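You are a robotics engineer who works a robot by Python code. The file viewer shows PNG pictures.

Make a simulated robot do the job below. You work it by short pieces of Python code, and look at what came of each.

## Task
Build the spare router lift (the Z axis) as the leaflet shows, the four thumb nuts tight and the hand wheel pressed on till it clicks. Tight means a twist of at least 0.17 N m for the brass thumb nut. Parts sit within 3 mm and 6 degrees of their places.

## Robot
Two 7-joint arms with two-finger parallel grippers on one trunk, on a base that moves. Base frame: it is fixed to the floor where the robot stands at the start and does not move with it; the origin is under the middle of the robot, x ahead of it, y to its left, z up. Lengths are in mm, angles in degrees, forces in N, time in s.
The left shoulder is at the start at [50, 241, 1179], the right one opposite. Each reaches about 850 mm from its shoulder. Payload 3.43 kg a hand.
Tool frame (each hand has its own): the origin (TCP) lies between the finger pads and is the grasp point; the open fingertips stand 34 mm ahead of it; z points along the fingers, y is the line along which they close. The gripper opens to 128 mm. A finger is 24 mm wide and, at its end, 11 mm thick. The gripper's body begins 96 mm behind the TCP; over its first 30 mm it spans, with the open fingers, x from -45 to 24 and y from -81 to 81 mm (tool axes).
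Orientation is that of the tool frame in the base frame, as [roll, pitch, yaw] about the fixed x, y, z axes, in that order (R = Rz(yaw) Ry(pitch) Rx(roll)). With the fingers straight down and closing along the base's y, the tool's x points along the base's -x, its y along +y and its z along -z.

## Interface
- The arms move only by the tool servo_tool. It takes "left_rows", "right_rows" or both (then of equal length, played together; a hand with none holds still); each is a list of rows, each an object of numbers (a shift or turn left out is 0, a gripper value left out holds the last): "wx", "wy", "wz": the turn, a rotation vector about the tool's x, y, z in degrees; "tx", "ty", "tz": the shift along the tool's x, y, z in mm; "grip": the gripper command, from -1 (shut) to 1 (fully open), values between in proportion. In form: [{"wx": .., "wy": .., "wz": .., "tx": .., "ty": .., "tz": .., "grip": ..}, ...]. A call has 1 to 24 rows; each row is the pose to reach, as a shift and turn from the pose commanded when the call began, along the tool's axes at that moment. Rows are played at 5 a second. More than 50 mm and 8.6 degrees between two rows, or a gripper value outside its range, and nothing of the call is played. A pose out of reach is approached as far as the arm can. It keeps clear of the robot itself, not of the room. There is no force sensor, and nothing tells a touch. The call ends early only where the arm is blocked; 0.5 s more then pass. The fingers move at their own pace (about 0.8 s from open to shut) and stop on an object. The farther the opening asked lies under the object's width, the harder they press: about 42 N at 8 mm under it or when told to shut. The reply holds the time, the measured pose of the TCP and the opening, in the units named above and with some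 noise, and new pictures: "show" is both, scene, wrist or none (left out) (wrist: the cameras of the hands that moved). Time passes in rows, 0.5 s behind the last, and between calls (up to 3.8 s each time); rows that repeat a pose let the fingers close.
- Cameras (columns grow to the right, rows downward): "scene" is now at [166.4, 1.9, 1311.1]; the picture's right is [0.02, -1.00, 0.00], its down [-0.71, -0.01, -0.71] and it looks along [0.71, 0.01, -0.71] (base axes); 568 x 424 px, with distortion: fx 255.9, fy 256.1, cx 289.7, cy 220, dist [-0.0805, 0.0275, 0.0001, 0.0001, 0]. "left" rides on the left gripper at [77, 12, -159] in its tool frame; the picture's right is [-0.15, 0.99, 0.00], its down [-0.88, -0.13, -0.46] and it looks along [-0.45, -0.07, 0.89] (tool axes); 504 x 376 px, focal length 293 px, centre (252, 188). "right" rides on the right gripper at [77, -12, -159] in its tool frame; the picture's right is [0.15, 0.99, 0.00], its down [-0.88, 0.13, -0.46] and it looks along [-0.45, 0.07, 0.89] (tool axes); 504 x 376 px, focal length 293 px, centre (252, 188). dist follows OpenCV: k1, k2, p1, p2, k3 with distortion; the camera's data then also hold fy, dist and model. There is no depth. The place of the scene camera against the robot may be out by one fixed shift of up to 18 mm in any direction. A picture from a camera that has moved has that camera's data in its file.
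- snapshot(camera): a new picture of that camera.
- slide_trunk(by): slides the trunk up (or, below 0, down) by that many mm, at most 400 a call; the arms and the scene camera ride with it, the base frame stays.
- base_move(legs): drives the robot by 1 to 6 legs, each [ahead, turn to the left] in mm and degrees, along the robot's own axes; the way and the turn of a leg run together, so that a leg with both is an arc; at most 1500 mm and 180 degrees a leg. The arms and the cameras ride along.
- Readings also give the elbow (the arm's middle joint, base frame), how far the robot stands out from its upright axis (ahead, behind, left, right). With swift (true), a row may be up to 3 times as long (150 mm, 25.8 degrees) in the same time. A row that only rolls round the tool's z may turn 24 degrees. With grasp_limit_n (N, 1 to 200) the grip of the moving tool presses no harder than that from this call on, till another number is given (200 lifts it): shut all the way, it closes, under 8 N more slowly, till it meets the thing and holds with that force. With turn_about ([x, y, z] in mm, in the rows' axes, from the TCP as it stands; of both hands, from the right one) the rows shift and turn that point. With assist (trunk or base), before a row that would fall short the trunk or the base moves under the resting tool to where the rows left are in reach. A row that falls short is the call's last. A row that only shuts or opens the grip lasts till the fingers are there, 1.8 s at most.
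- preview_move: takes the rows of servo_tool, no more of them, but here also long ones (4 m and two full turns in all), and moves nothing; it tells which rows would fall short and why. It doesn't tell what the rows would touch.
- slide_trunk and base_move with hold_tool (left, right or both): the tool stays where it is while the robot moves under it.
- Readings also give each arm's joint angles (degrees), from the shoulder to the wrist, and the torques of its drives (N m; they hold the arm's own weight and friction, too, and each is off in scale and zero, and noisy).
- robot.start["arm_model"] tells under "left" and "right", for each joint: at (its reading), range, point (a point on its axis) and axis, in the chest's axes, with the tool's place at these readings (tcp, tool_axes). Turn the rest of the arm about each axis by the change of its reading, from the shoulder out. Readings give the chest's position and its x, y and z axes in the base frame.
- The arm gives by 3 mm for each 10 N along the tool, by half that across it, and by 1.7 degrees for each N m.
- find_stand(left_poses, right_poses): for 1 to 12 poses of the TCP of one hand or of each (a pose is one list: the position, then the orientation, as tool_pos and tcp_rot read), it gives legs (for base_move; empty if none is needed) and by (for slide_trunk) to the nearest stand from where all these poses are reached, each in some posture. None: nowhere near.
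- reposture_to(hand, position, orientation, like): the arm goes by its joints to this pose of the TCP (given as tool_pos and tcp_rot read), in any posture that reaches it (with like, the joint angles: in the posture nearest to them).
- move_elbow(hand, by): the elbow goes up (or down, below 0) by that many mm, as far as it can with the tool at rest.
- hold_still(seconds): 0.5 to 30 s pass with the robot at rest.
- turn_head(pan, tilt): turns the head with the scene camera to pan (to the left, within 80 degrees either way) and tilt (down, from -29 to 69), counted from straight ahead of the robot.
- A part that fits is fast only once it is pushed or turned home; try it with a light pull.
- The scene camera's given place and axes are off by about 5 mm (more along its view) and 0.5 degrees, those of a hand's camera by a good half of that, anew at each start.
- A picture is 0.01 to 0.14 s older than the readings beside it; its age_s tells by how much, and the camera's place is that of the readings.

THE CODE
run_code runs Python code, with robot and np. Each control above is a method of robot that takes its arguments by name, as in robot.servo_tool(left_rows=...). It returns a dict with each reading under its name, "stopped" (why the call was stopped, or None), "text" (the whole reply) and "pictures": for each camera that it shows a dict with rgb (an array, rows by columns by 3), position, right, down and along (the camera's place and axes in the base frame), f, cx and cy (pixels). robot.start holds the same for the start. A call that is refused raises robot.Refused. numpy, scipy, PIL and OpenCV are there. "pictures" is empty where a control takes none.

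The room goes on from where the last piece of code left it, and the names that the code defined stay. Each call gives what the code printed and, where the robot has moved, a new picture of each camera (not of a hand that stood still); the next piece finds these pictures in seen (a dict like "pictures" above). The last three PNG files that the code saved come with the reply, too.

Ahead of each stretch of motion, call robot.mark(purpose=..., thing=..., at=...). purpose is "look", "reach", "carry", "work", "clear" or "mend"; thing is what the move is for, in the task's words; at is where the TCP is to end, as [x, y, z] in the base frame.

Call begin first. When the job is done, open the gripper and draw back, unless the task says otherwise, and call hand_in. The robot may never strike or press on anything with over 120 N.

Request:
begin()

```text
The code runs in /workdir/runs/start0.
clock: 0.0
left_tool_pos: [517.3, 227.0, 1108.4]
left_tcp_rot: [179.9, 0.0, 180.0]
left_gripper_width: 128.0
left_joint angles: [107.0, 37.2, -86.0, 79.3, -78.9, 106.4, -135.7]
left_joint torques: [13.47, -0.15, 8.83, -1.01, -0.06, 0.01, -0.04]
left_elbow: [297.4, 413.4, 1254.7]
right_tool_pos: [391.5, -201.3, 1065.8]
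right_tcp_rot: [180.0, 0.0, -180.0]
right_gripper_width: 128.1
right_joint angles: [91.3, 47.2, -67.3, 114.2, -78.9, 111.0, -110.7]
right_joint torques: [10.43, -0.93, 5.68, -0.83, -0.04, -0.05, 0.01]
right_elbow: [273.4, -455.5, 1190.3]
trunk travel left (down, up): [-350.0, 51.0]
robot x, y, heading: [-1.9, 1.6, 0.1]
stands out: [565.0, 280.0, 477.0, 524.0]
chest position: [0.1, 0.7, 1178.9]
chest axes: [[1.0, 0.0, 0.0], [0.0, 1.0, 0.0], [0.0, 0.0, 1.0]]
head pan, tilt: [1.1, 45.1]
at 0 s; pictures: scene, right, left
```

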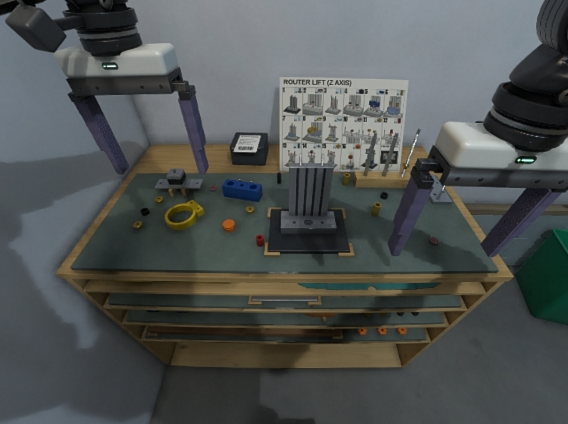

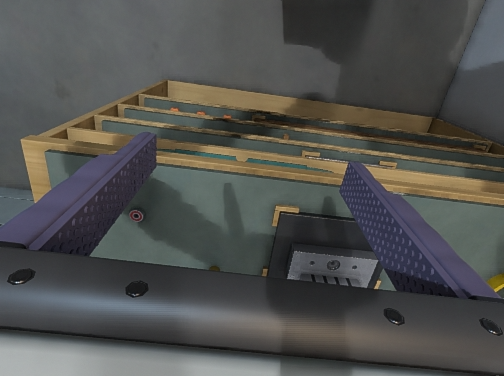

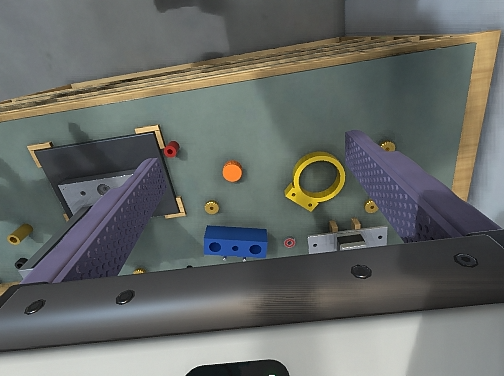

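```python
from PIL import Image
import cv2, json
s=robot.start
print(s.keys())
print(s['text'])
for k,p in s['pictures'].items():
    print(k,{a:(b if a!='rgb' else b.shape) for a,b in p.items()})
print(s['arm_model'])
def crop(rgb,x0,y0,x1,y1,z,name):
    im=Image.fromarray(rgb[y0:y1,x0:x1]).resize((int((x1-x0)*z),int((y1-y0)*z)),Image.LANCZOS); im.save(name)
rgb=s['pictures']['scene']['rgb']
crop(rgb,270,70,420,180,8,'a.png')
crop(rgb,100,120,460,280,4,'b.png')
```

```text
dict_keys(['stopped', 'text', 'clock', 'left_tool_pos', 'left_tcp_rot', 'left_gripper_width', 'left_joint angles', 'left_joint torques', 'left_elbow', 'right_tool_pos', 'right_tcp_rot', 'right_gripper_width', 'right_joint angles', 'right_joint torques', 'right_elbow', 'trunk travel left (down, up)', 'robot x, y, heading', 'stands out', 'chest position', 'chest axes', 'head pan, tilt', 'pictures', 'arm_model'])
clock: 0.0
left_tool_pos: [517.3, 227.0, 1108.4]
left_tcp_rot: [179.9, 0.0, 180.0]
left_gripper_width: 128.0
left_joint angles: [107.0, 37.2, -86.0, 79.3, -78.9, 106.4, -135.7]
left_joint torques: [13.47, -0.15, 8.83, -1.01, -0.06, 0.01, -0.04]
left_elbow: [297.4, 413.4, 1254.7]
right_tool_pos: [391.5, -201.3, 1065.8]
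right_tcp_rot: [180.0, 0.0, -180.0]
right_gripper_width: 128.1
right_joint angles: [91.3, 47.2, -67.3, 114.2, -78.9, 111.0, -110.7]
right_joint torques: [10.43, -0.93, 5.68, -0.83, -0.04, -0.05, 0.01]
right_elbow: [273.4, -455.5, 1190.3]
trunk travel left (down, up): [-350.0, 51.0]
robot x, y, heading: [-1.9, 1.6, 0.1]
stands out: [565.0, 280.0, 477.0, 524.0]
chest position: [0.1, 0.7, 1178.9]
chest axes: [[1.0, 0.0, 0.0], [0.0, 1.0, 0.0], [0.0, 0.0, 1.0]]
head pan, tilt: [1.1, 45.1]
scene {'position': array([ 166.4,    1.9, 1311.1]), 'right': array([ 0.0198, -0.9998,  0.    ]), 'down': array([-0.7084, -0.014 , -0.7057]), 'along': array([ 0.7056,  0.014 , -0.7085]), 'f': 255.9, 'cx': 289.7, 'cy': 220.0, 'fy': 256.1, 'dist': array([-0.0805,  0.0275,  0.0001,  0.0001,  0.    ]), 'model': 'radial', 'age_s': 0.047, 'rgb': (424, 568, 3)}
right {'position': array([ 312.7, -214.2, 1225. ]), 'right': array([-1.461e-01,  9.893e-01,  2.000e-04]), 'down': array([0.8807, 0.1299, 0.4555]), 'along': array([ 0.4506,  0.0667, -0.8903]), 'f': 292.8, 'cx': 252.0, 'cy': 188.0, 'age_s': 0.032, 'rgb': (376, 504, 3)}
left {'position': array([ 439.9,  239.1, 1268. ]), 'right': array([ 1.473e-01,  9.891e-01, -5.000e-04]), 'down': array([ 0.8811, -0.1311,  0.4546]), 'along': array([ 0.4495, -0.0673, -0.8908]), 'f': 292.8, 'cx': 252.0, 'cy': 188.0, 'age_s': 0.039, 'rgb': (376, 504, 3)}
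{'left': {'at': [107.03, 37.2, -85.98, 79.34, -78.9, 106.41, -135.74], 'range': [[-66.0, 170.0], [-23.0, 147.0], [-147.0, 147.0], [2.0, 144.0], [-164.0, 164.0], [-115.0, 115.0], [-172.0, 172.0]], 'point': [[50.0, 176.8, 0.0], [50.0, 241.2, 0.0], [120.8, 297.4, 21.7], [297.2, 412.7, 77.2], [376.1, 363.3, 108.0], [516.4, 226.8, 165.7], [516.3, 226.8, 110.7]], 'axis': [[0.0, -1.0, 0.0], [-0.2929, 0.0, 0.9561], [-0.7616, -0.6046, -0.2333], [0.3327, -0.0558, -0.9414], [-0.6874, 0.669, -0.2826], [0.6976, 0.7165, -0.0005], [0.0004, 0.0004, 1.0]], 'slides': [False, False, False, False, False, False, False], 'tcp': [516.3, 226.7, -70.3], 'tool_axes': [[-1.0, -0.0005, 0.0004], [-0.0005, 1.0, -0.0004], [-0.0004, -0.0004, -1.0]]}, 'right': {'at': [91.34, 47.22, -67.35, 114.21, -78.9, 111.02, -110.72], 'range': [[-66.0, 170.0], [-23.0, 147.0], [-147.0, 147.0], [2.0, 144.0], [-164.0, 164.0], [-115.0, 115.0], [-172.0, 172.0]], 'point': [[50.0, -176.7, 0.0], [50.0, -241.1, 0.0], [113.1, -309.4, 1.5], [273.9, -456.1, 12.9], [323.5, -380.6, 51.0], [391.0, -202.6, 124.2], [391.0, -202.6, 69.2]], 'axis': [[0.0, -1.0, 0.0], [0.0234, 0.0, -0.9997], [0.679, -0.734, 0.0159], [-0.3042, -0.2616, 0.916], [0.331, 0.8726, 0.3591], [-0.9351, 0.3543, 0.0008], [-0.0006, 0.0007, -1.0]], 'slides': [False, False, False, False, False, False, False], 'tcp': [390.9, -202.4, -111.8], 'tool_axes': [[-1.0, 0.0006, 0.0006], [0.0006, 1.0, 0.0007], [-0.0006, 0.0007, -1.0]]}}
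at 0 s; pictures: a.png, b.png
```

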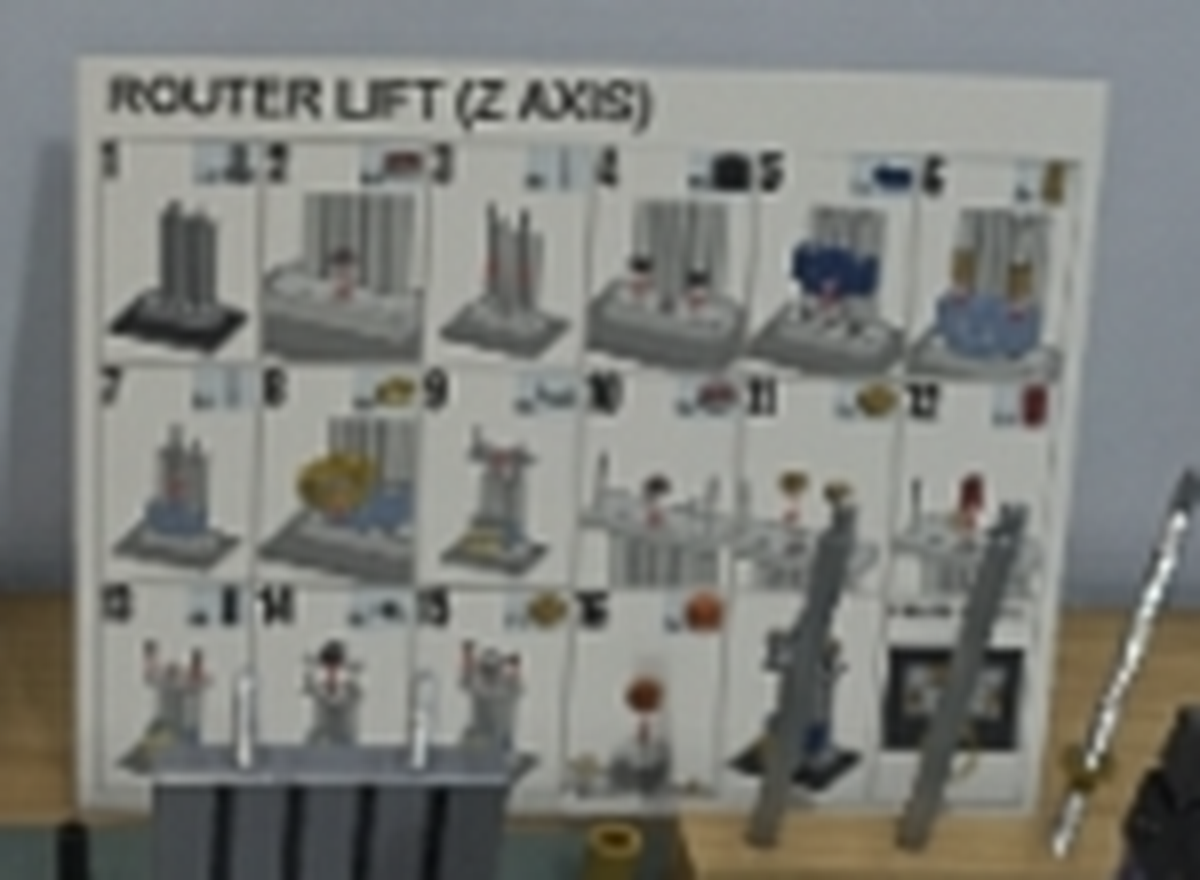

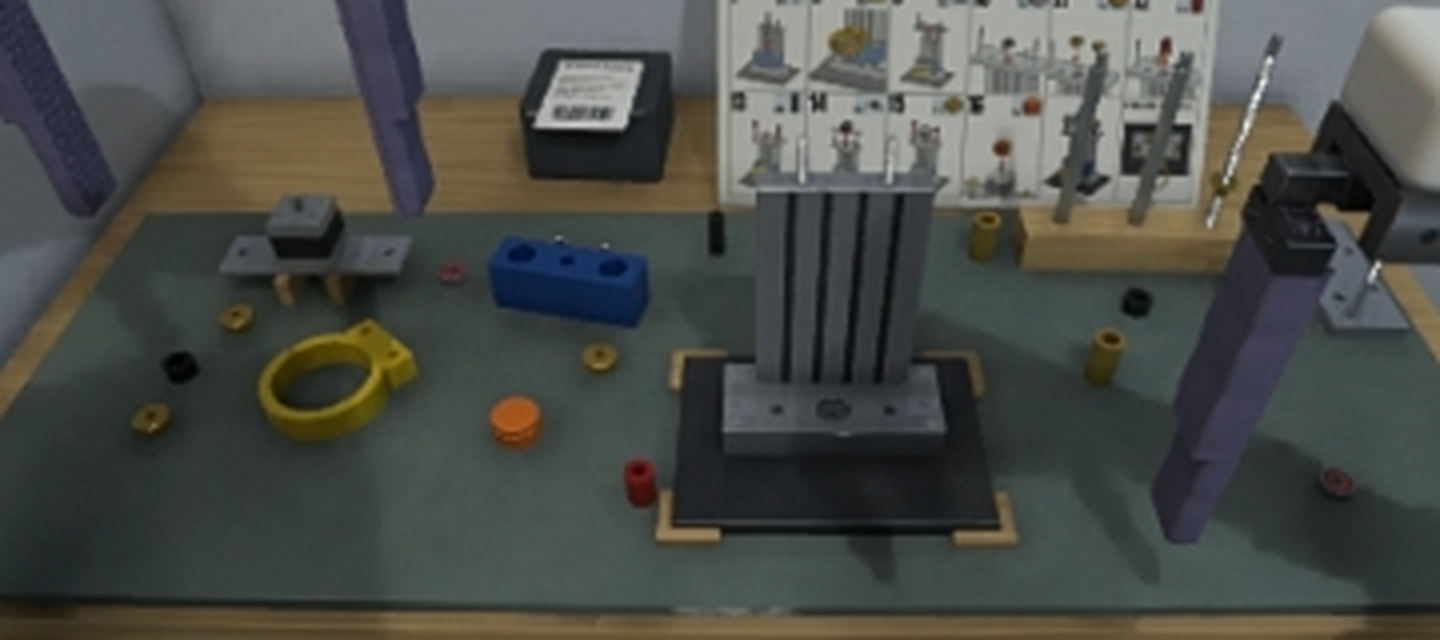

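```python
from scipy.spatial.transform import Rotation as Rot
np.set_printoptions(precision=2,suppress=True,linewidth=160)
def camR(p): return np.array([p['right'],p['down'],p['along']],float)
def Kd(p):
    K=np.array([[p['f'],0,p['cx']],[0,p.get('fy',p['f']),p['cy']],[0,0,1.]])
    d=np.array(p.get('dist',np.zeros(5)),float)
    return K,d
def ray(p,u,v):
    K,d=Kd(p)
    n=cv2.undistortPointsIter(np.array([[[u,v]]],float),K,d,None,None,(3,50,1e-9))[0,0]
    r=camR(p).T@np.array([n[0],n[1],1.]); return r/np.linalg.norm(r)
def proj(p,X):
    X=np.atleast_2d(np.array(X,float)); K,d=Kd(p)
    c=(X-np.array(p['position']))@camR(p).T
    uv,_=cv2.projectPoints(c,np.zeros(3),np.zeros(3),K,d)
    uv=uv[:,0]
    return uv[0] if len(uv)==1 else uv
def onz(p,u,v,z):
    r=ray(p,u,v); o=np.array(p['position']); return o+r*(z-o[2])/r[2]
def onax(p,u,v,ax,val):
    r=ray(p,u,v); o=np.array(p['position']); return o+r*(val-o[ax])/r[ax]
def tri(obs):
    A=np.zeros((3,3));b=np.zeros(3)
    for p,u,v in obs:
        r=ray(p,u,v);M=np.eye(3)-np.outer(r,r);A+=M;b+=M@np.array(p['position'])
    X=np.linalg.solve(A,b)
    return X,[np.round(proj(p,X)-[u,v],1) for p,u,v in obs]
def avg(cam,n=8):
    ps=[robot.snapshot(camera=cam)['pictures'][cam] for i in range(n)]
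    p=dict(ps[-1]); p['rgb']=np.clip(np.mean([q['rgb'].astype(float) for q in ps],0)+.5,0,255).astype(np.uint8)
    for k in ['position','right','down','along']: p[k]=np.mean([q[k] for q in ps],0)
    p['all']=ps
    return p
from PIL import ImageDraw
def zoom(p,x0,y0,x1,y1,z,name,step=10,gamma=1.0,pts=None):
    rgb=p['rgb'] if isinstance(p,dict) else p
    x0=max(0,int(x0));y0=max(0,int(y0));x1=min(rgb.shape[1],int(x1));y1=min(rgb.shape[0],int(y1))
    a=rgb[y0:y1,x0:x1]
    if gamma!=1: a=(255*(a/255.)**gamma).astype(np.uint8)
    im=Image.fromarray(a).resize((int((x1-x0)*z),int((y1-y0)*z)),Image.BICUBIC)
    d=ImageDraw.Draw(im)
    if step:
        for x in range((x0//step+1)*step,x1,step):
            X=(x-x0+.5)*z; d.line([X,0,X,8],fill=(255,255,0)); d.text((X+2,8),str(x),fill=(255,255,0))
        for y in range((y0//step+1)*step,y1,step):
            Y=(y-y0+.5)*z; d.line([0,Y,8,Y],fill=(255,255,0)); d.text((10,Y-5),str(y),fill=(255,255,0))
    if pts is not None:
        for u,v in np.atleast_2d(pts):
            X=(u-x0+.5)*z;Y=(v-y0+.5)*z; d.ellipse([X-1.5,Y-1.5,X+1.5,Y+1.5],fill=(255,0,255))
    if name: im.save(name)
    return im
r=robot.snapshot(camera='scene'); print(r['text'])
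S0=avg('scene');L0=avg('left');R0=avg('right')
print(np.std([q['position'] for q in L0['all']],0), np.std([q['rgb'].astype(float) for q in S0['all']],0).mean())
print(tri([(S0,228.7,224),(L0,232,169)]))
print(tri([(S0,250,209),(L0,212,207)]))
print(tri([(S0,434,240),(R0,136,215)]))
print(tri([(S0,308,222),(R0,333.5,265),(L0,103,188)]))
zoom(S0,270,70,420,180,8,'a.png',0)
zoom(L0,0,100,260,300,5,'b.png',20)
zoom(L0,190,110,450,290,5,'c.png',20)
```

```text
taken
[0. 0. 0.] 0.6909869914486676
(array([626.9 , 175.1 , 826.17]), [array([-1.3,  1.2]), array([-1.6,  2.2])])
(array([696.5 , 126.89, 817.93]), [array([-0.6,  0.7]), array([-0.8,  1.2])])
(array([ 599.35, -367.29,  810.98]), [array([-0.2, -0.4]), array([-0.2, -0.6])])
(array([619.61, -32.72, 850.06]), [array([-1. , -0.1]), array([-0.1, -2.6]), array([-1.4,  2.5])])
at 0 s; pictures: a.png, b.png, c.png
```

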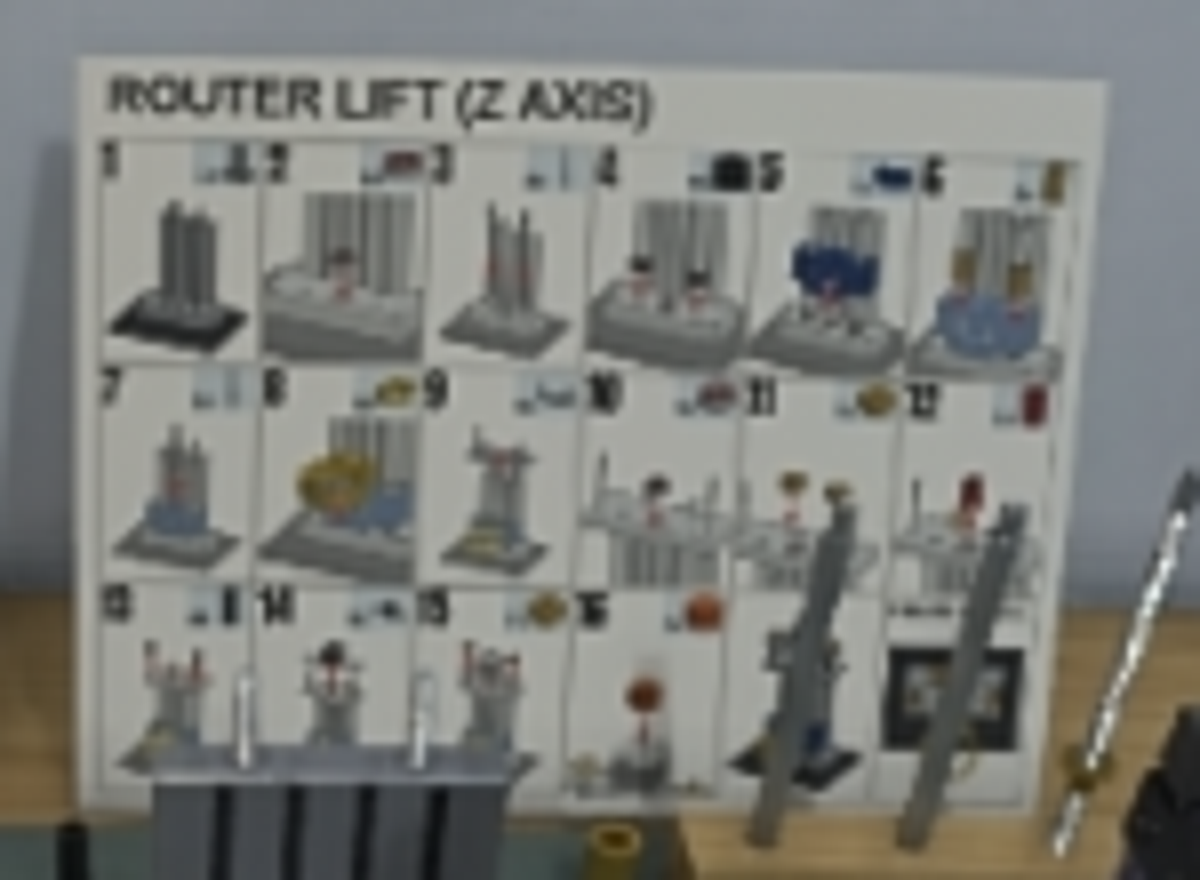

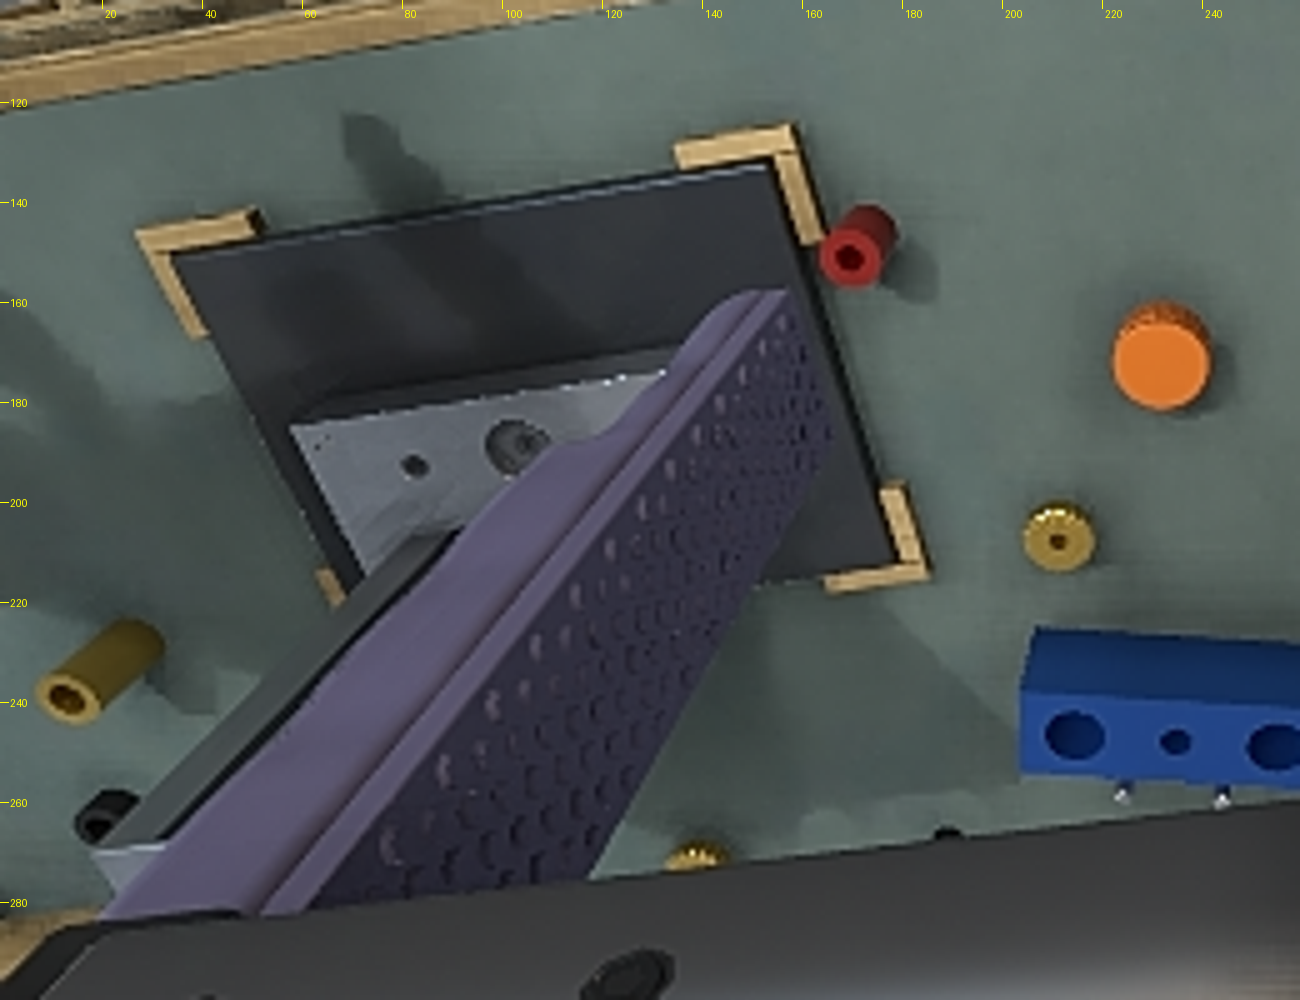

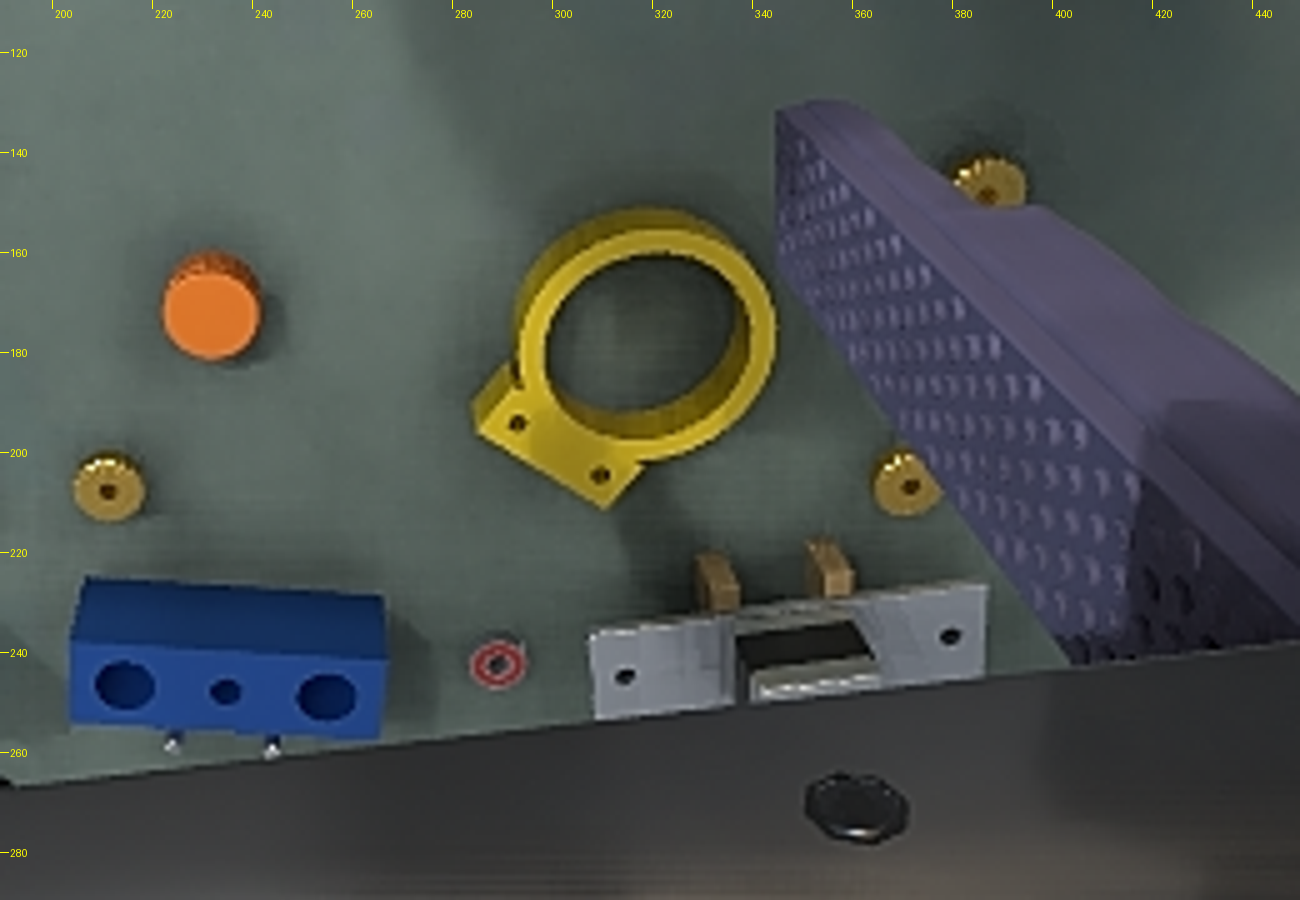

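```python
for n,(u,v,z) in dict(leafL=(280,171,808),leafR=(399,172,808),bearR=(434,240,815),bearL=(213,187.5,815),bush1=(376,213,810),bush2=(346,183,810),stopR=(384,196,818),stopL=(145,212,818),coup=(260,244,810),sp1=(279,182,810),rod1=(365.5,175,835),rod2=(384.5,175,835),screw=(402.5,176,835),blue=(242,185,850),yel=(181,214,830),mot=(176,172,880),tp=(441,200,816),baseFL=(268,251,820),baseFR=(350,251,820),baseBL=(270.5,209,820),baseBR=(342,209,820)).items():
    print(n,onz(S0,u,v,z))
print('leaf top',onax(S0,279.5,77,0,960),onax(S0,408,80,0,960))
print('col top',onax(S0,289,167.5,0,645),onax(S0,334,167.5,0,645))
print('rod top',onax(S0,375,133,0,795),onax(S0,397,133,0,795),onax(S0,419,129,0,795))
zoom(S0,330,110,470,260,8,'a.png',10,gamma=.8)
zoom(R0,100,170,420,300,4,'b.png',20)
zoom(S0,250,140,370,265,9,'c.png',10,gamma=.8)
```

```text
leafL [904.57  49.93 808.  ]
leafR [ 910.78 -364.12  808.  ]
bearR [ 594.68 -364.38  815.  ]
bearL [800.62 257.12 815.  ]
bush1 [ 698.67 -235.05  810.  ]
bush2 [ 838.61 -167.73  810.  ]
stopR [ 765.96 -272.68  818.  ]
stopL [681.74 428.79 818.  ]
coup [578.27  85.29 810.  ]
sp1 [838.94  50.03 810.  ]
rod1 [ 849.68 -228.62  835.  ]
rod2 [ 851.87 -291.16  835.  ]
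screw [ 848.52 -349.54  835.  ]
blue [768.85 155.01 850.  ]
yel [662.94 311.49 830.  ]
mot [791.38 354.29 880.  ]
tp [ 754.6  -447.63  816.  ]
baseFL [548.62  62.04 820.  ]
baseFR [ 552.21 -136.94  820.  ]
baseBL [698.34  66.83 820.  ]
baseBR [ 702.49 -136.02  820.  ]
leaf top [ 960.     46.84 1093.1 ] [ 960.   -323.17 1092.07]
col top [645.    12.94 994.38] [645.   -86.07 995.99]
rod top [ 795.   -208.43 1006.07] [ 795.   -266.34 1007.74] [ 795.   -320.86 1020.63]
at 0 s; pictures: a.png, b.png, c.png
```

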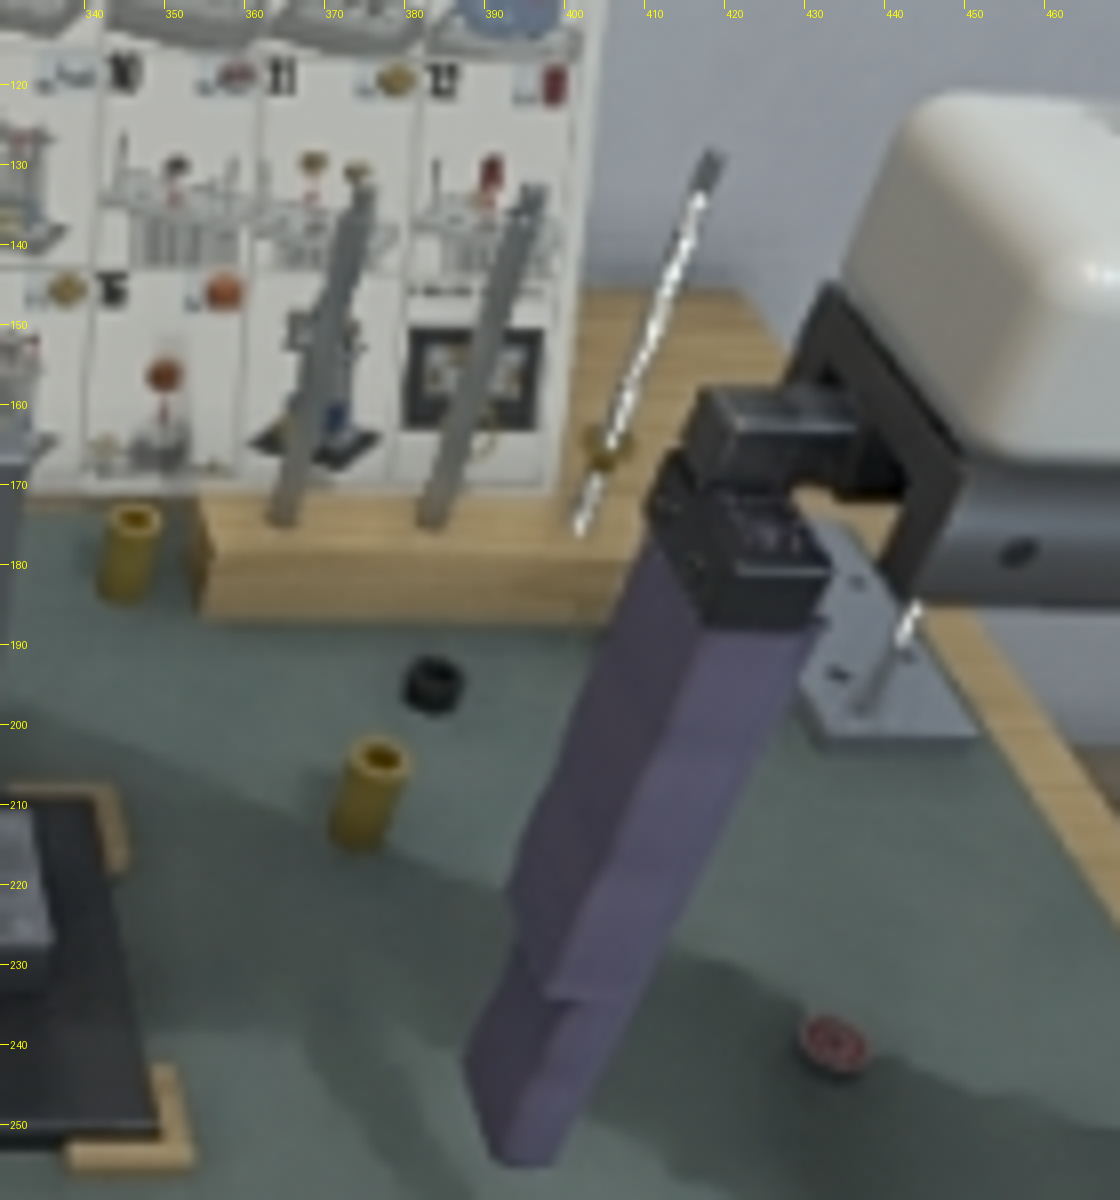

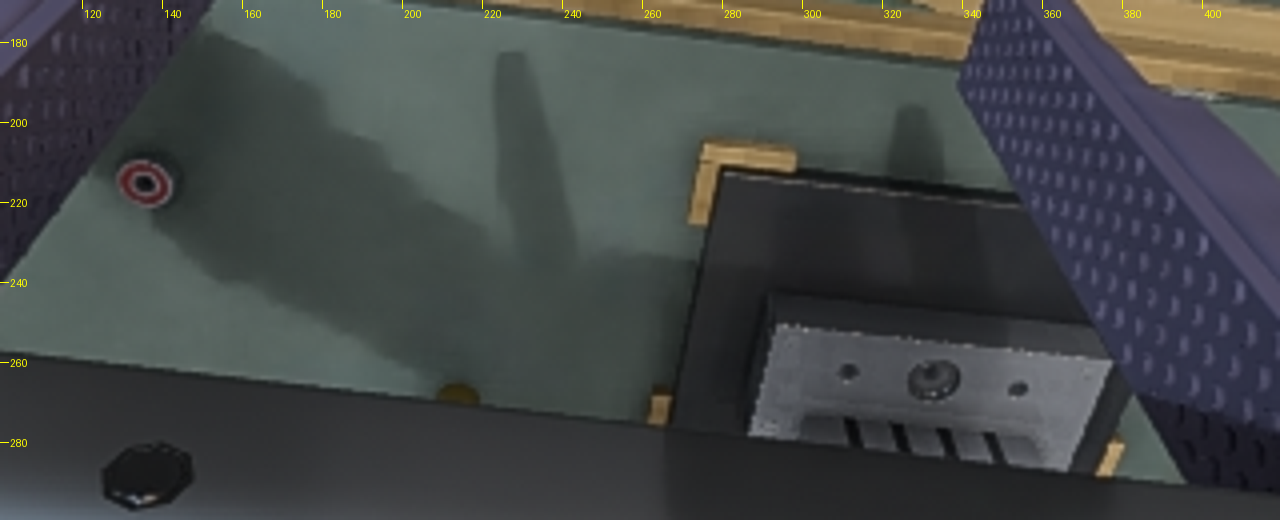

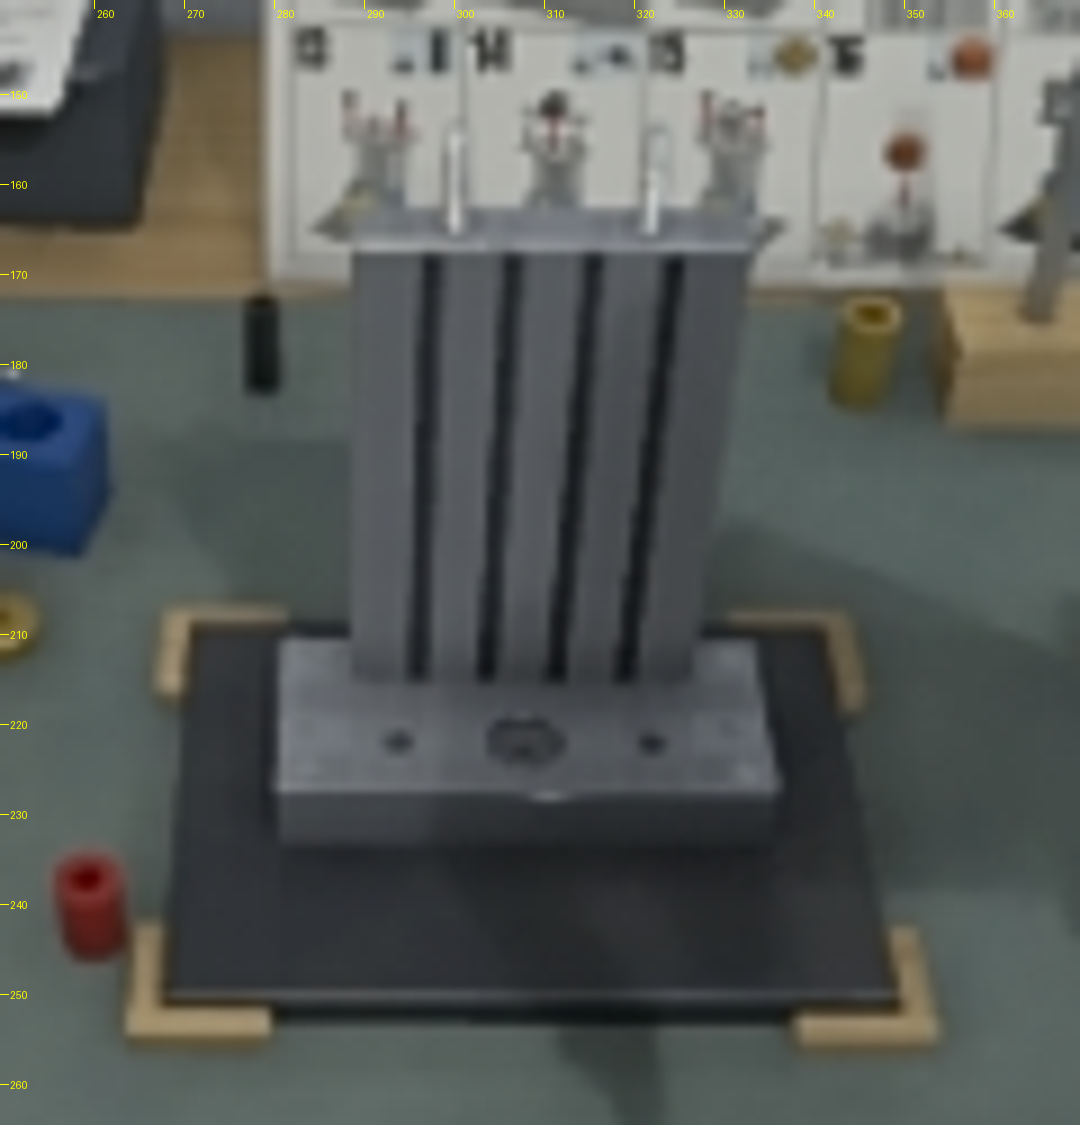

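```python
print('front edge top',onz(S0,280,276,808),onz(S0,58,274,808),onz(S0,512,277,808))
print('floor',onz(S0,280,367,0),onz(S0,170,366,0),onz(S0,400,368,0))
print('bottom of picture',onz(S0,284,423,0),onz(S0,284,423,300))
AM=robot.start['arm_model']
def fk(h,q,full=False):
    m=AM[h];R=np.eye(3);t=np.zeros(3);pts=[];axs=[]
    for i in range(7):
        a=np.array(m['axis'][i]);a=a/np.linalg.norm(a);p=np.array(m['point'][i])
        pts.append(R@p+t);axs.append(R@a)
        Ri=Rot.from_rotvec(a*np.radians(q[i]-m['at'][i])).as_matrix()
        t=t+R@(p-Ri@p);R=R@Ri
    P=R@np.array(m['tcp'])+t;Rt=R@np.array(m['tool_axes']).T
    return (P,Rt,np.array(pts),np.array(axs)) if full else (P,Rt)
def TR(yaw=0,tilt=0,side=0):
    # fingers down; yaw=0: tool x=-X; tilt>0: fingers lean towards heading 'yaw'
    R0=np.diag([-1.,1,-1])
    return (Rot.from_euler('z',yaw,degrees=True)*Rot.from_euler('y',-tilt,degrees=True)*Rot.from_euler('x',side,degrees=True)).as_matrix()@R0
def rpy(R): return Rot.from_matrix(R).as_euler('xyz',degrees=True)
def Rof(e): return Rot.from_euler('xyz',e,degrees=True).as_matrix()
print(TR(0,30))
for n,h,P,R in [('rod','right',[850,-229,990],TR(0,0)),('rod20','right',[850,-229,990],TR(0,20)),('bush','right',[838,-168,865],TR(0,20)),('tp','right',[800,-450,850],TR(-90,0)),('mot','left',[800,354,880],TR(0,0)),('blue','left',[775,155,860],TR(180,0)),('blue20','left',[775,155,860],TR(180,20)),('sp','left',[839,50,865],TR(0,0))]:
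    r=robot.find_stand(**{h+'_poses':[list(P)+list(rpy(R))]})
    print(n,r['text'] if r else r)
```

```text
front edge top [486.5   30.44 808.  ] [474.03 563.5  808.  ] [ 487.63 -518.11  808.  ]
floor [502.42  53.99   0.  ] [487.97 574.25   0.  ] [ 502.08 -509.6     0.  ]
bottom of picture [287.12  28.01   0.  ] [259.5   22.03 300.  ]
[[-0.87  0.    0.5 ]
 [ 0.    1.    0.  ]
 [-0.5   0.   -0.87]]
rod legs: [[0.0, -26.6], [167.7, 0.0], [0.0, 86.6]]
by: 0.0
rod20 legs: [[150.0, 0.0], [0.0, 30.0]]
by: 0.0
bush legs: [[150.0, 0.0], [0.0, 30.0]]
by: 0.0
tp legs: [[0.0, -56.3], [270.4, 0.0], [0.0, 86.3]]
by: -100.0
mot legs: [[0.0, 45.0], [212.1, 0.0], [0.0, -75.0]]
by: 0.0
blue legs: [[150.0, 0.0], [0.0, -30.0]]
by: 0.0
blue20 legs: [[150.0, 0.0], [0.0, -60.0]]
by: 0.0
sp legs: [[150.0, 0.0], [0.0, -60.0]]
by: 0.0
at 0 s; pictures: scene
```

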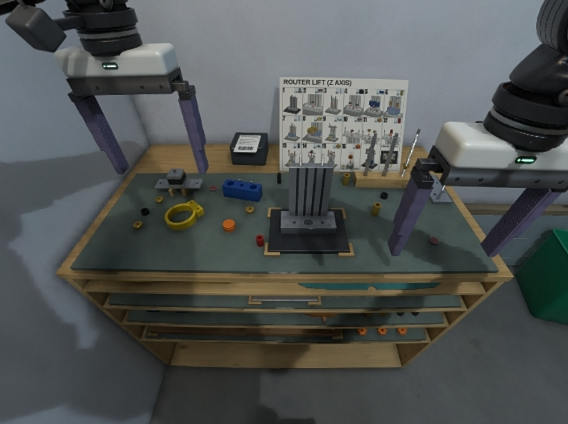

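```python
robot.mark(purpose='look',thing='room between base and bench',at=[391,-201,1066])
r=robot.turn_head(pan=0,tilt=66)
S1=avg('scene')
zoom(S1,120,150,460,424,3.5,'a.png',20,gamma=.7)
print(r['text'])
```

```text
clock: 1.2
left_tool_pos: [517.3, 227.0, 1108.4]
left_tcp_rot: [179.9, 0.0, 180.0]
left_gripper_width: 128.0
left_joint angles: [107.0, 37.2, -86.0, 79.3, -78.9, 106.4, -135.7]
left_joint torques: [13.39, -0.32, 8.79, -0.79, -0.03, 0.03, -0.05]
left_elbow: [297.4, 413.4, 1254.7]
right_tool_pos: [391.5, -201.3, 1065.8]
right_tcp_rot: [180.0, 0.0, -180.0]
right_gripper_width: 128.1
right_joint angles: [91.3, 47.2, -67.3, 114.2, -78.9, 111.0, -110.7]
right_joint torques: [10.85, -1.19, 5.78, -0.81, -0.07, -0.03, 0.0]
right_elbow: [273.4, -455.5, 1190.3]
trunk travel left (down, up): [-350.0, 51.0]
robot x, y, heading: [-1.9, 1.6, 0.1]
stands out: [565.0, 280.0, 477.0, 524.0]
chest position: [0.1, 0.7, 1178.9]
chest axes: [[1.0, 0.0, 0.0], [0.0, 1.0, 0.0], [0.0, 0.0, 1.0]]
head pan, tilt: [0.0, 65.9]
at 1 s; pictures: scene, a.png
```

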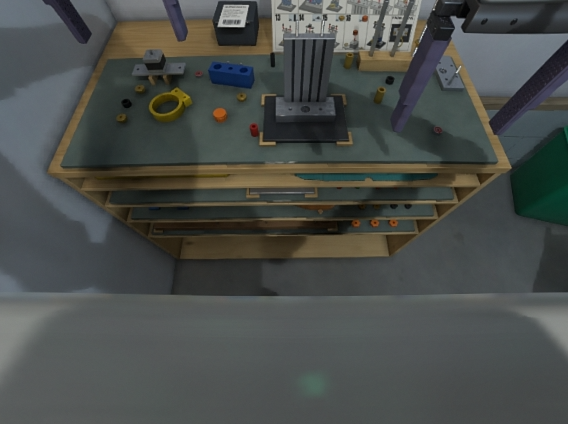

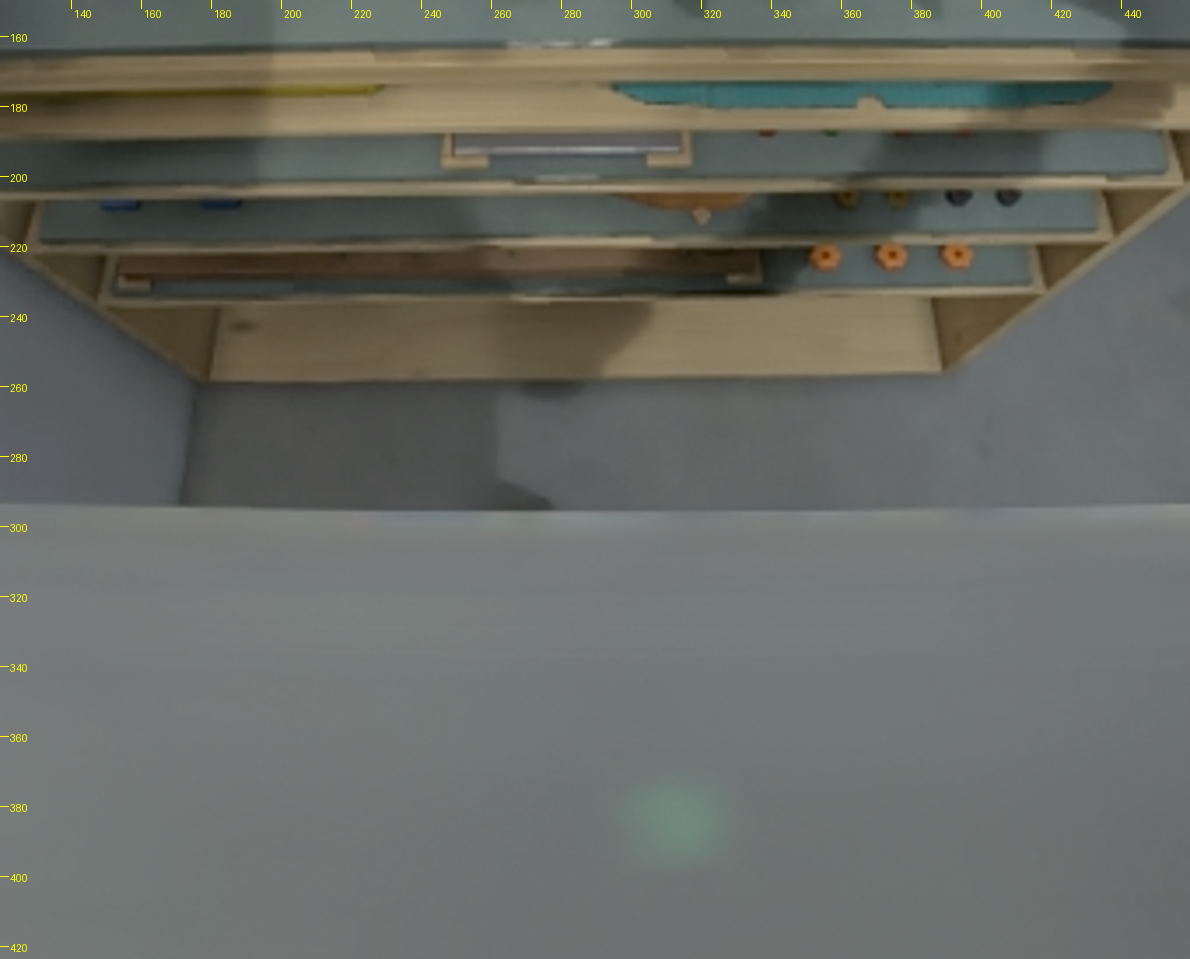

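```python
print(onz(S1,175,260,0),onz(S1,171,294,0),onz(S1,280,258,0),onz(S1,280,172,790))
print(tri([(S0,228.7,224),(S1,220,114)]))
r=robot.preview_move(right_rows=[dict(tx=-100,ty=0,tz=-50,wy=-30)])
print(r['text'],r.keys())
r=robot.preview_move(right_rows=[dict(tx=-400,ty=0,tz=-50,wy=0)])
print(r['text'],r.keys())
for h in ['left','right']:
    P,R,pts,axs=fk(h,AM[h]['at'],True); print(np.linalg.norm(pts[3]-pts[1]),np.linalg.norm(pts[5]-pts[3]),np.linalg.norm(P-pts[5]))
    for q4 in [2,10,20,40]:
        q=list(AM[h]['at']);q[3]=q4;P,R,pts,axs=fk(h,q,True);print(q4,np.linalg.norm(pts[5]-pts[1]))
    P,R,pts,axs=fk(h,np.zeros(7),True);print(P,R,pts,axs)
```

```text
[483.14 597.14   0.  ] [309.95 587.86   0.  ] [496.51  49.6    0.  ] [478.49  21.96 790.  ]
(array([683.3 , 190.93, 771.88]), [array([ 0.2, -0. ]), array([-0.3,  0. ])])
every row is in reach dict_keys(['stopped', 'text', 'every row is in reach', 'pictures'])
right hand would fall short: row 1 (row 1: joint 7 at its end (1 is at the shoulder); short by 154.0 mm and 0.0 degrees; no clear posture reaches the last pose from here; it does with the base 300.0 mm ahead and 0.0 to the left; with assist the robot looks for a place from which the rows are in reach) dict_keys(['stopped', 'text', 'right hand would fall short', 'pictures'])
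310.61218585239055 300.7319404386571 236.00004237287754
2 610.6364686245508
10 611.2004054534523
20 607.7200825284963
40 586.9495342387671
[  50.19  241.2  -846.03] [[-1. -0.  0.]
 [-0.  1.  0.]
 [-0.  0. -1.]] [[  50.    176.8     0.  ]
 [  50.    241.2     0.  ]
 [  50.01  241.19  -92.96]
 [  70.03  241.19 -309.97]
 [  50.04  241.18 -405.96]
 [  50.01  241.16 -610.03]
 [  50.09  241.2  -665.03]] [[ 0. -1.  0.]
 [ 1.  0.  0.]
 [-0.  0.  1.]
 [-0. -1. -0.]
 [-0. -0.  1.]
 [ 0. -1. -0.]
 [-0. -0.  1.]]
310.68089738508223 300.60331002834954 236.00010593217962
2 610.5796682717299
10 611.1391218174787
20 607.6536614470324
40 586.8745423489221
[  50.17 -241.03 -845.97] [[-1.  0. -0.]
 [ 0.  1. -0.]
 [ 0. -0. -1.]] [[  50.   -176.7     0.  ]
 [  50.   -241.1     0.  ]
 [  50.02 -241.16  -93.  ]
 [  70.09 -241.07 -310.04]
 [  50.11 -241.12 -406.02]
 [  50.15 -241.14 -609.97]
 [  50.17 -241.09 -664.97]] [[ 0. -1.  0.]
 [-1.  0. -0.]
 [ 0. -0. -1.]
 [-0. -1. -0.]
 [-0.  0. -1.]
 [-0. -1.  0.]
 [-0. -0. -1.]]
at 1 s; pictures: scene
```

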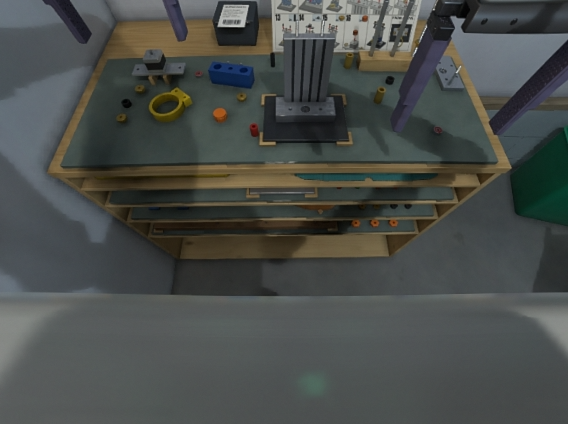

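```python
from scipy.optimize import least_squares
def ik(h,P,R,q0,chest,wq=0.02,elbow=None):
    rg=np.array(AM[h]['range']);P=np.array(P,float)-chest
    def f(q):
        p,r,pts,_=fk(h,q,True)
        e=[p-P,np.degrees(Rot.from_matrix(r@R.T).as_rotvec())*3,wq*(q-q0)]
        return np.concatenate(e)
    s=least_squares(f,np.clip(q0,rg[:,0]+1.1,rg[:,1]-1.1),bounds=(rg[:,0]+1,rg[:,1]-1))
    p,r,pts,_=fk(h,s.x,True)
    return s.x,np.linalg.norm(s.fun[:6]),pts[3]+chest
ch=np.array([175,0,1179.])
qL=np.array(AM['left']['at']);qR=np.array(AM['right']['at'])
for n,h,P,R in [('bearR','right',[595,-365,848],TR(0,20)),('pocket','right',[616,-33,880],TR(0,20)),('rod0','right',[850,-229,1000],TR(-20,0)),('rod10','right',[850,-229,1000],TR(-15,10)),('rod20','right',[845,-229,1000],TR(-15,20)),('rod20up','right',[845,-229,1050],TR(-15,20)),('screw','right',[845,-350,1050],TR(-25,20)),('rodin','right',[616,0,1040],TR(0,20)),('bush','right',[838,-168,865],TR(-10,20)),('tp','right',[800,-450,850],TR(-90,0)),('tp','right',[800,-450,850],TR(90,0)),('mot','left',[800,354,880],TR(0,0)),('mot','left',[800,354,880],TR(0,15)),('mot','left',[800,354,880],TR(180,0)),('blue','left',[775,155,860],TR(180,0)),('blue20','left',[775,155,860],TR(180,15)),('sp','left',[839,50,865],TR(0,0)),('sp','left',[839,50,865],TR(0,15)),('stopL','left',[682,429,848],TR(25,20)),('wheel','left',[620,-33,1160],TR(0,0))]:
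    q,e,el=ik(h,P,R,qL if h=='left' else qR,ch);print(n,q.round(0),round(e,1),el.round(0))
zoom(R0,0,100,504,260,2.5,'a.png',20)
print(onz(R0,250,160,808),onz(L0,250,66,808))
```

```text
bearR [  66.   81.  -87.  121. -119.   61. -132.] 0.0 [ 288. -544. 1153.]
pocket [  74.   21.  -88.  110. -125.   91.  -91.] 0.0 [ 511. -333. 1099.]
rod0 [  95.    3.  -83.    8.  -96.   93. -155.] 9.7 [ 534. -236. 1207.]
rod10 [  93.   17.  -83.   39. -101.   89. -143.] 0.0 [ 527. -312. 1196.]
rod20 [  91.   27.  -82.   62. -109.   84. -130.] 0.0 [ 511. -362. 1185.]
rod20up [  96.   25.  -81.   59. -106.   89. -132.] 0.0 [ 512. -355. 1210.]
screw [  96.   34.  -81.   55. -107.   88. -136.] 0.0 [ 490. -400. 1208.]
rodin [  93.   13.  -78.  105. -104.  102.  -91.] 0.0 [ 530. -294. 1200.]
bush [  79.   20.  -87.   60. -115.   71. -127.] 0.0 [ 517. -330. 1122.]
tp [  80.   24.  -82.    8.  -96.   80. -106.] 4.4 [ 513. -347. 1132.]
tp [ 102.   51. -146.   85. -146.   23. -171.] 136.8 [ 429. -474. 1204.]
mot [  84.   30.  -92.   39.  -90.   83. -171.] 0.7 [ 502.  380. 1151.]
mot [  84.   45.  -94.   67.  -97.   67. -156.] 0.0 [ 457.  447. 1155.]
mot [ 85.  30. -95.  38. -87.  82.   8.] 0.0 [ 503.  378. 1155.]
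blue [ 83.  17. -94.  53. -92.  81.  36.] 0.0 [ 524.  315. 1141.]
blue20 [ 82.  -4. -94.   8. -85.  94.  12.] 7.4 [ 529.  198. 1134.]
sp [  83.  -13.  -96.    8.  -87.   77. -159.] 21.7 [ 519.  150. 1140.]
sp [  84.   -1.  -98.   37.  -98.   69. -139.] 0.0 [ 532.  217. 1142.]
stopL [  82.   69. -100.   99. -114.   63. -117.] 0.0 [ 352.  524. 1158.]
wheel [ 114.    2.  -83.   68.  -70.  106. -109.] 0.0 [ 508.  232. 1307.]
[ 476.75 -192.98  808.  ] [474.55 230.83 808.  ]
at 1 s; pictures: a.png
```

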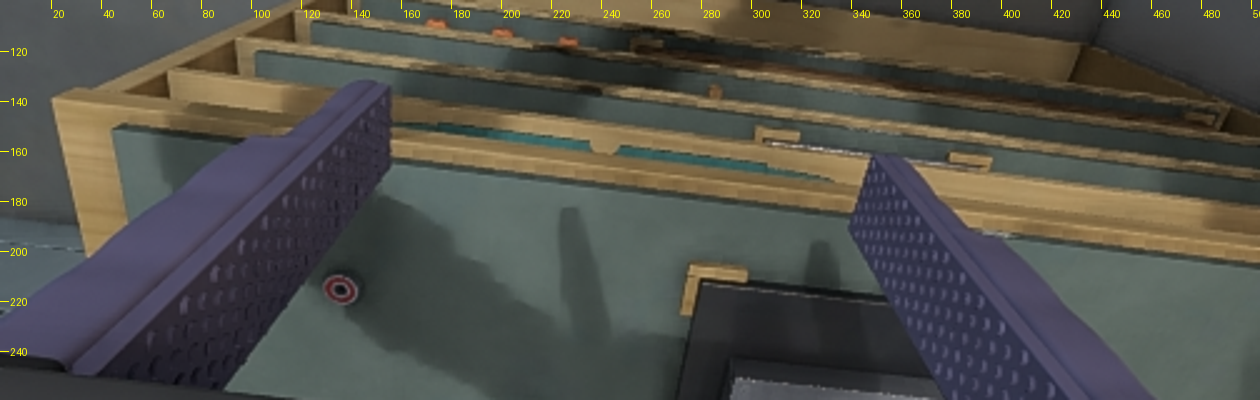

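```python
robot.mark(purpose='reach',thing='stand at the bench, parts in reach',at=[556,-201,1066])
r=robot.base_move(legs=[[165,0]])
print(r['text'])
r=robot.turn_head(pan=0,tilt=50)
print(r['text'])
S2=avg('scene');L2=avg('left');R2=avg('right')
zoom(S2,270,40,450,190,7,'a.png',0)
zoom(S2,60,130,300,290,5,'b.png',20)
zoom(S2,280,130,520,290,5,'c.png',20)
```

```text
clock: 3.0
left_tool_pos: [680.8, 224.4, 1108.8]
left_tcp_rot: [179.9, 0.0, 179.9]
left_gripper_width: 128.0
left_joint angles: [107.0, 37.2, -86.0, 79.3, -78.9, 106.4, -135.7]
left_joint torques: [13.25, 0.14, 9.14, -1.08, -0.02, 0.07, -0.09]
left_elbow: [460.5, 410.2, 1254.8]
right_tool_pos: [553.9, -203.5, 1067.4]
right_tcp_rot: [180.0, 0.0, 179.9]
right_gripper_width: 128.1
right_joint angles: [91.3, 47.2, -67.3, 114.2, -78.9, 111.0, -110.7]
right_joint torques: [10.61, -0.51, 5.46, -1.01, -0.03, 0.0, -0.08]
right_elbow: [436.3, -454.1, 1190.1]
trunk travel left (down, up): [-350.0, 51.0]
robot x, y, heading: [161.5, -5.1, 0.1]
stands out: [565.0, 280.0, 477.0, 524.0]
chest position: [164.6, 0.0, 1177.6]
chest axes: [[1.0, -0.0022, -0.0004], [0.0022, 1.0, 0.0], [0.0004, 0.0, 1.0]]
head pan, tilt: [0.0, 65.9]
clock: 4.2
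left_tool_pos: [681.0, 224.5, 1109.0]
left_tcp_rot: [179.9, 0.0, 179.9]
left_gripper_width: 128.0
left_joint angles: [107.0, 37.2, -86.0, 79.3, -78.9, 106.4, -135.7]
left_joint torques: [13.44, -0.16, 8.87, -1.06, -0.01, 0.07, -0.07]
left_elbow: [465.3, 413.6, 1257.1]
right_tool_pos: [554.2, -203.6, 1067.6]
right_tcp_rot: [-179.9, 0.0, 179.7]
right_gripper_width: 128.1
right_joint angles: [91.3, 47.2, -67.3, 114.2, -78.9, 111.0, -110.7]
right_joint torques: [10.42, -1.01, 5.31, -0.52, -0.05, 0.04, -0.03]
right_elbow: [436.3, -454.1, 1190.1]
trunk travel left (down, up): [-350.0, 51.0]
robot x, y, heading: [162.0, -5.1, 0.1]
stands out: [564.0, 280.0, 477.0, 524.0]
chest position: [164.8, 0.0, 1177.6]
chest axes: [[1.0, -0.0022, 0.0], [0.0022, 1.0, 0.0], [0.0, 0.0, 1.0]]
head pan, tilt: [0.0, 50.0]
at 4 s; pictures: scene, right, left, a.png, b.png, c.png
```

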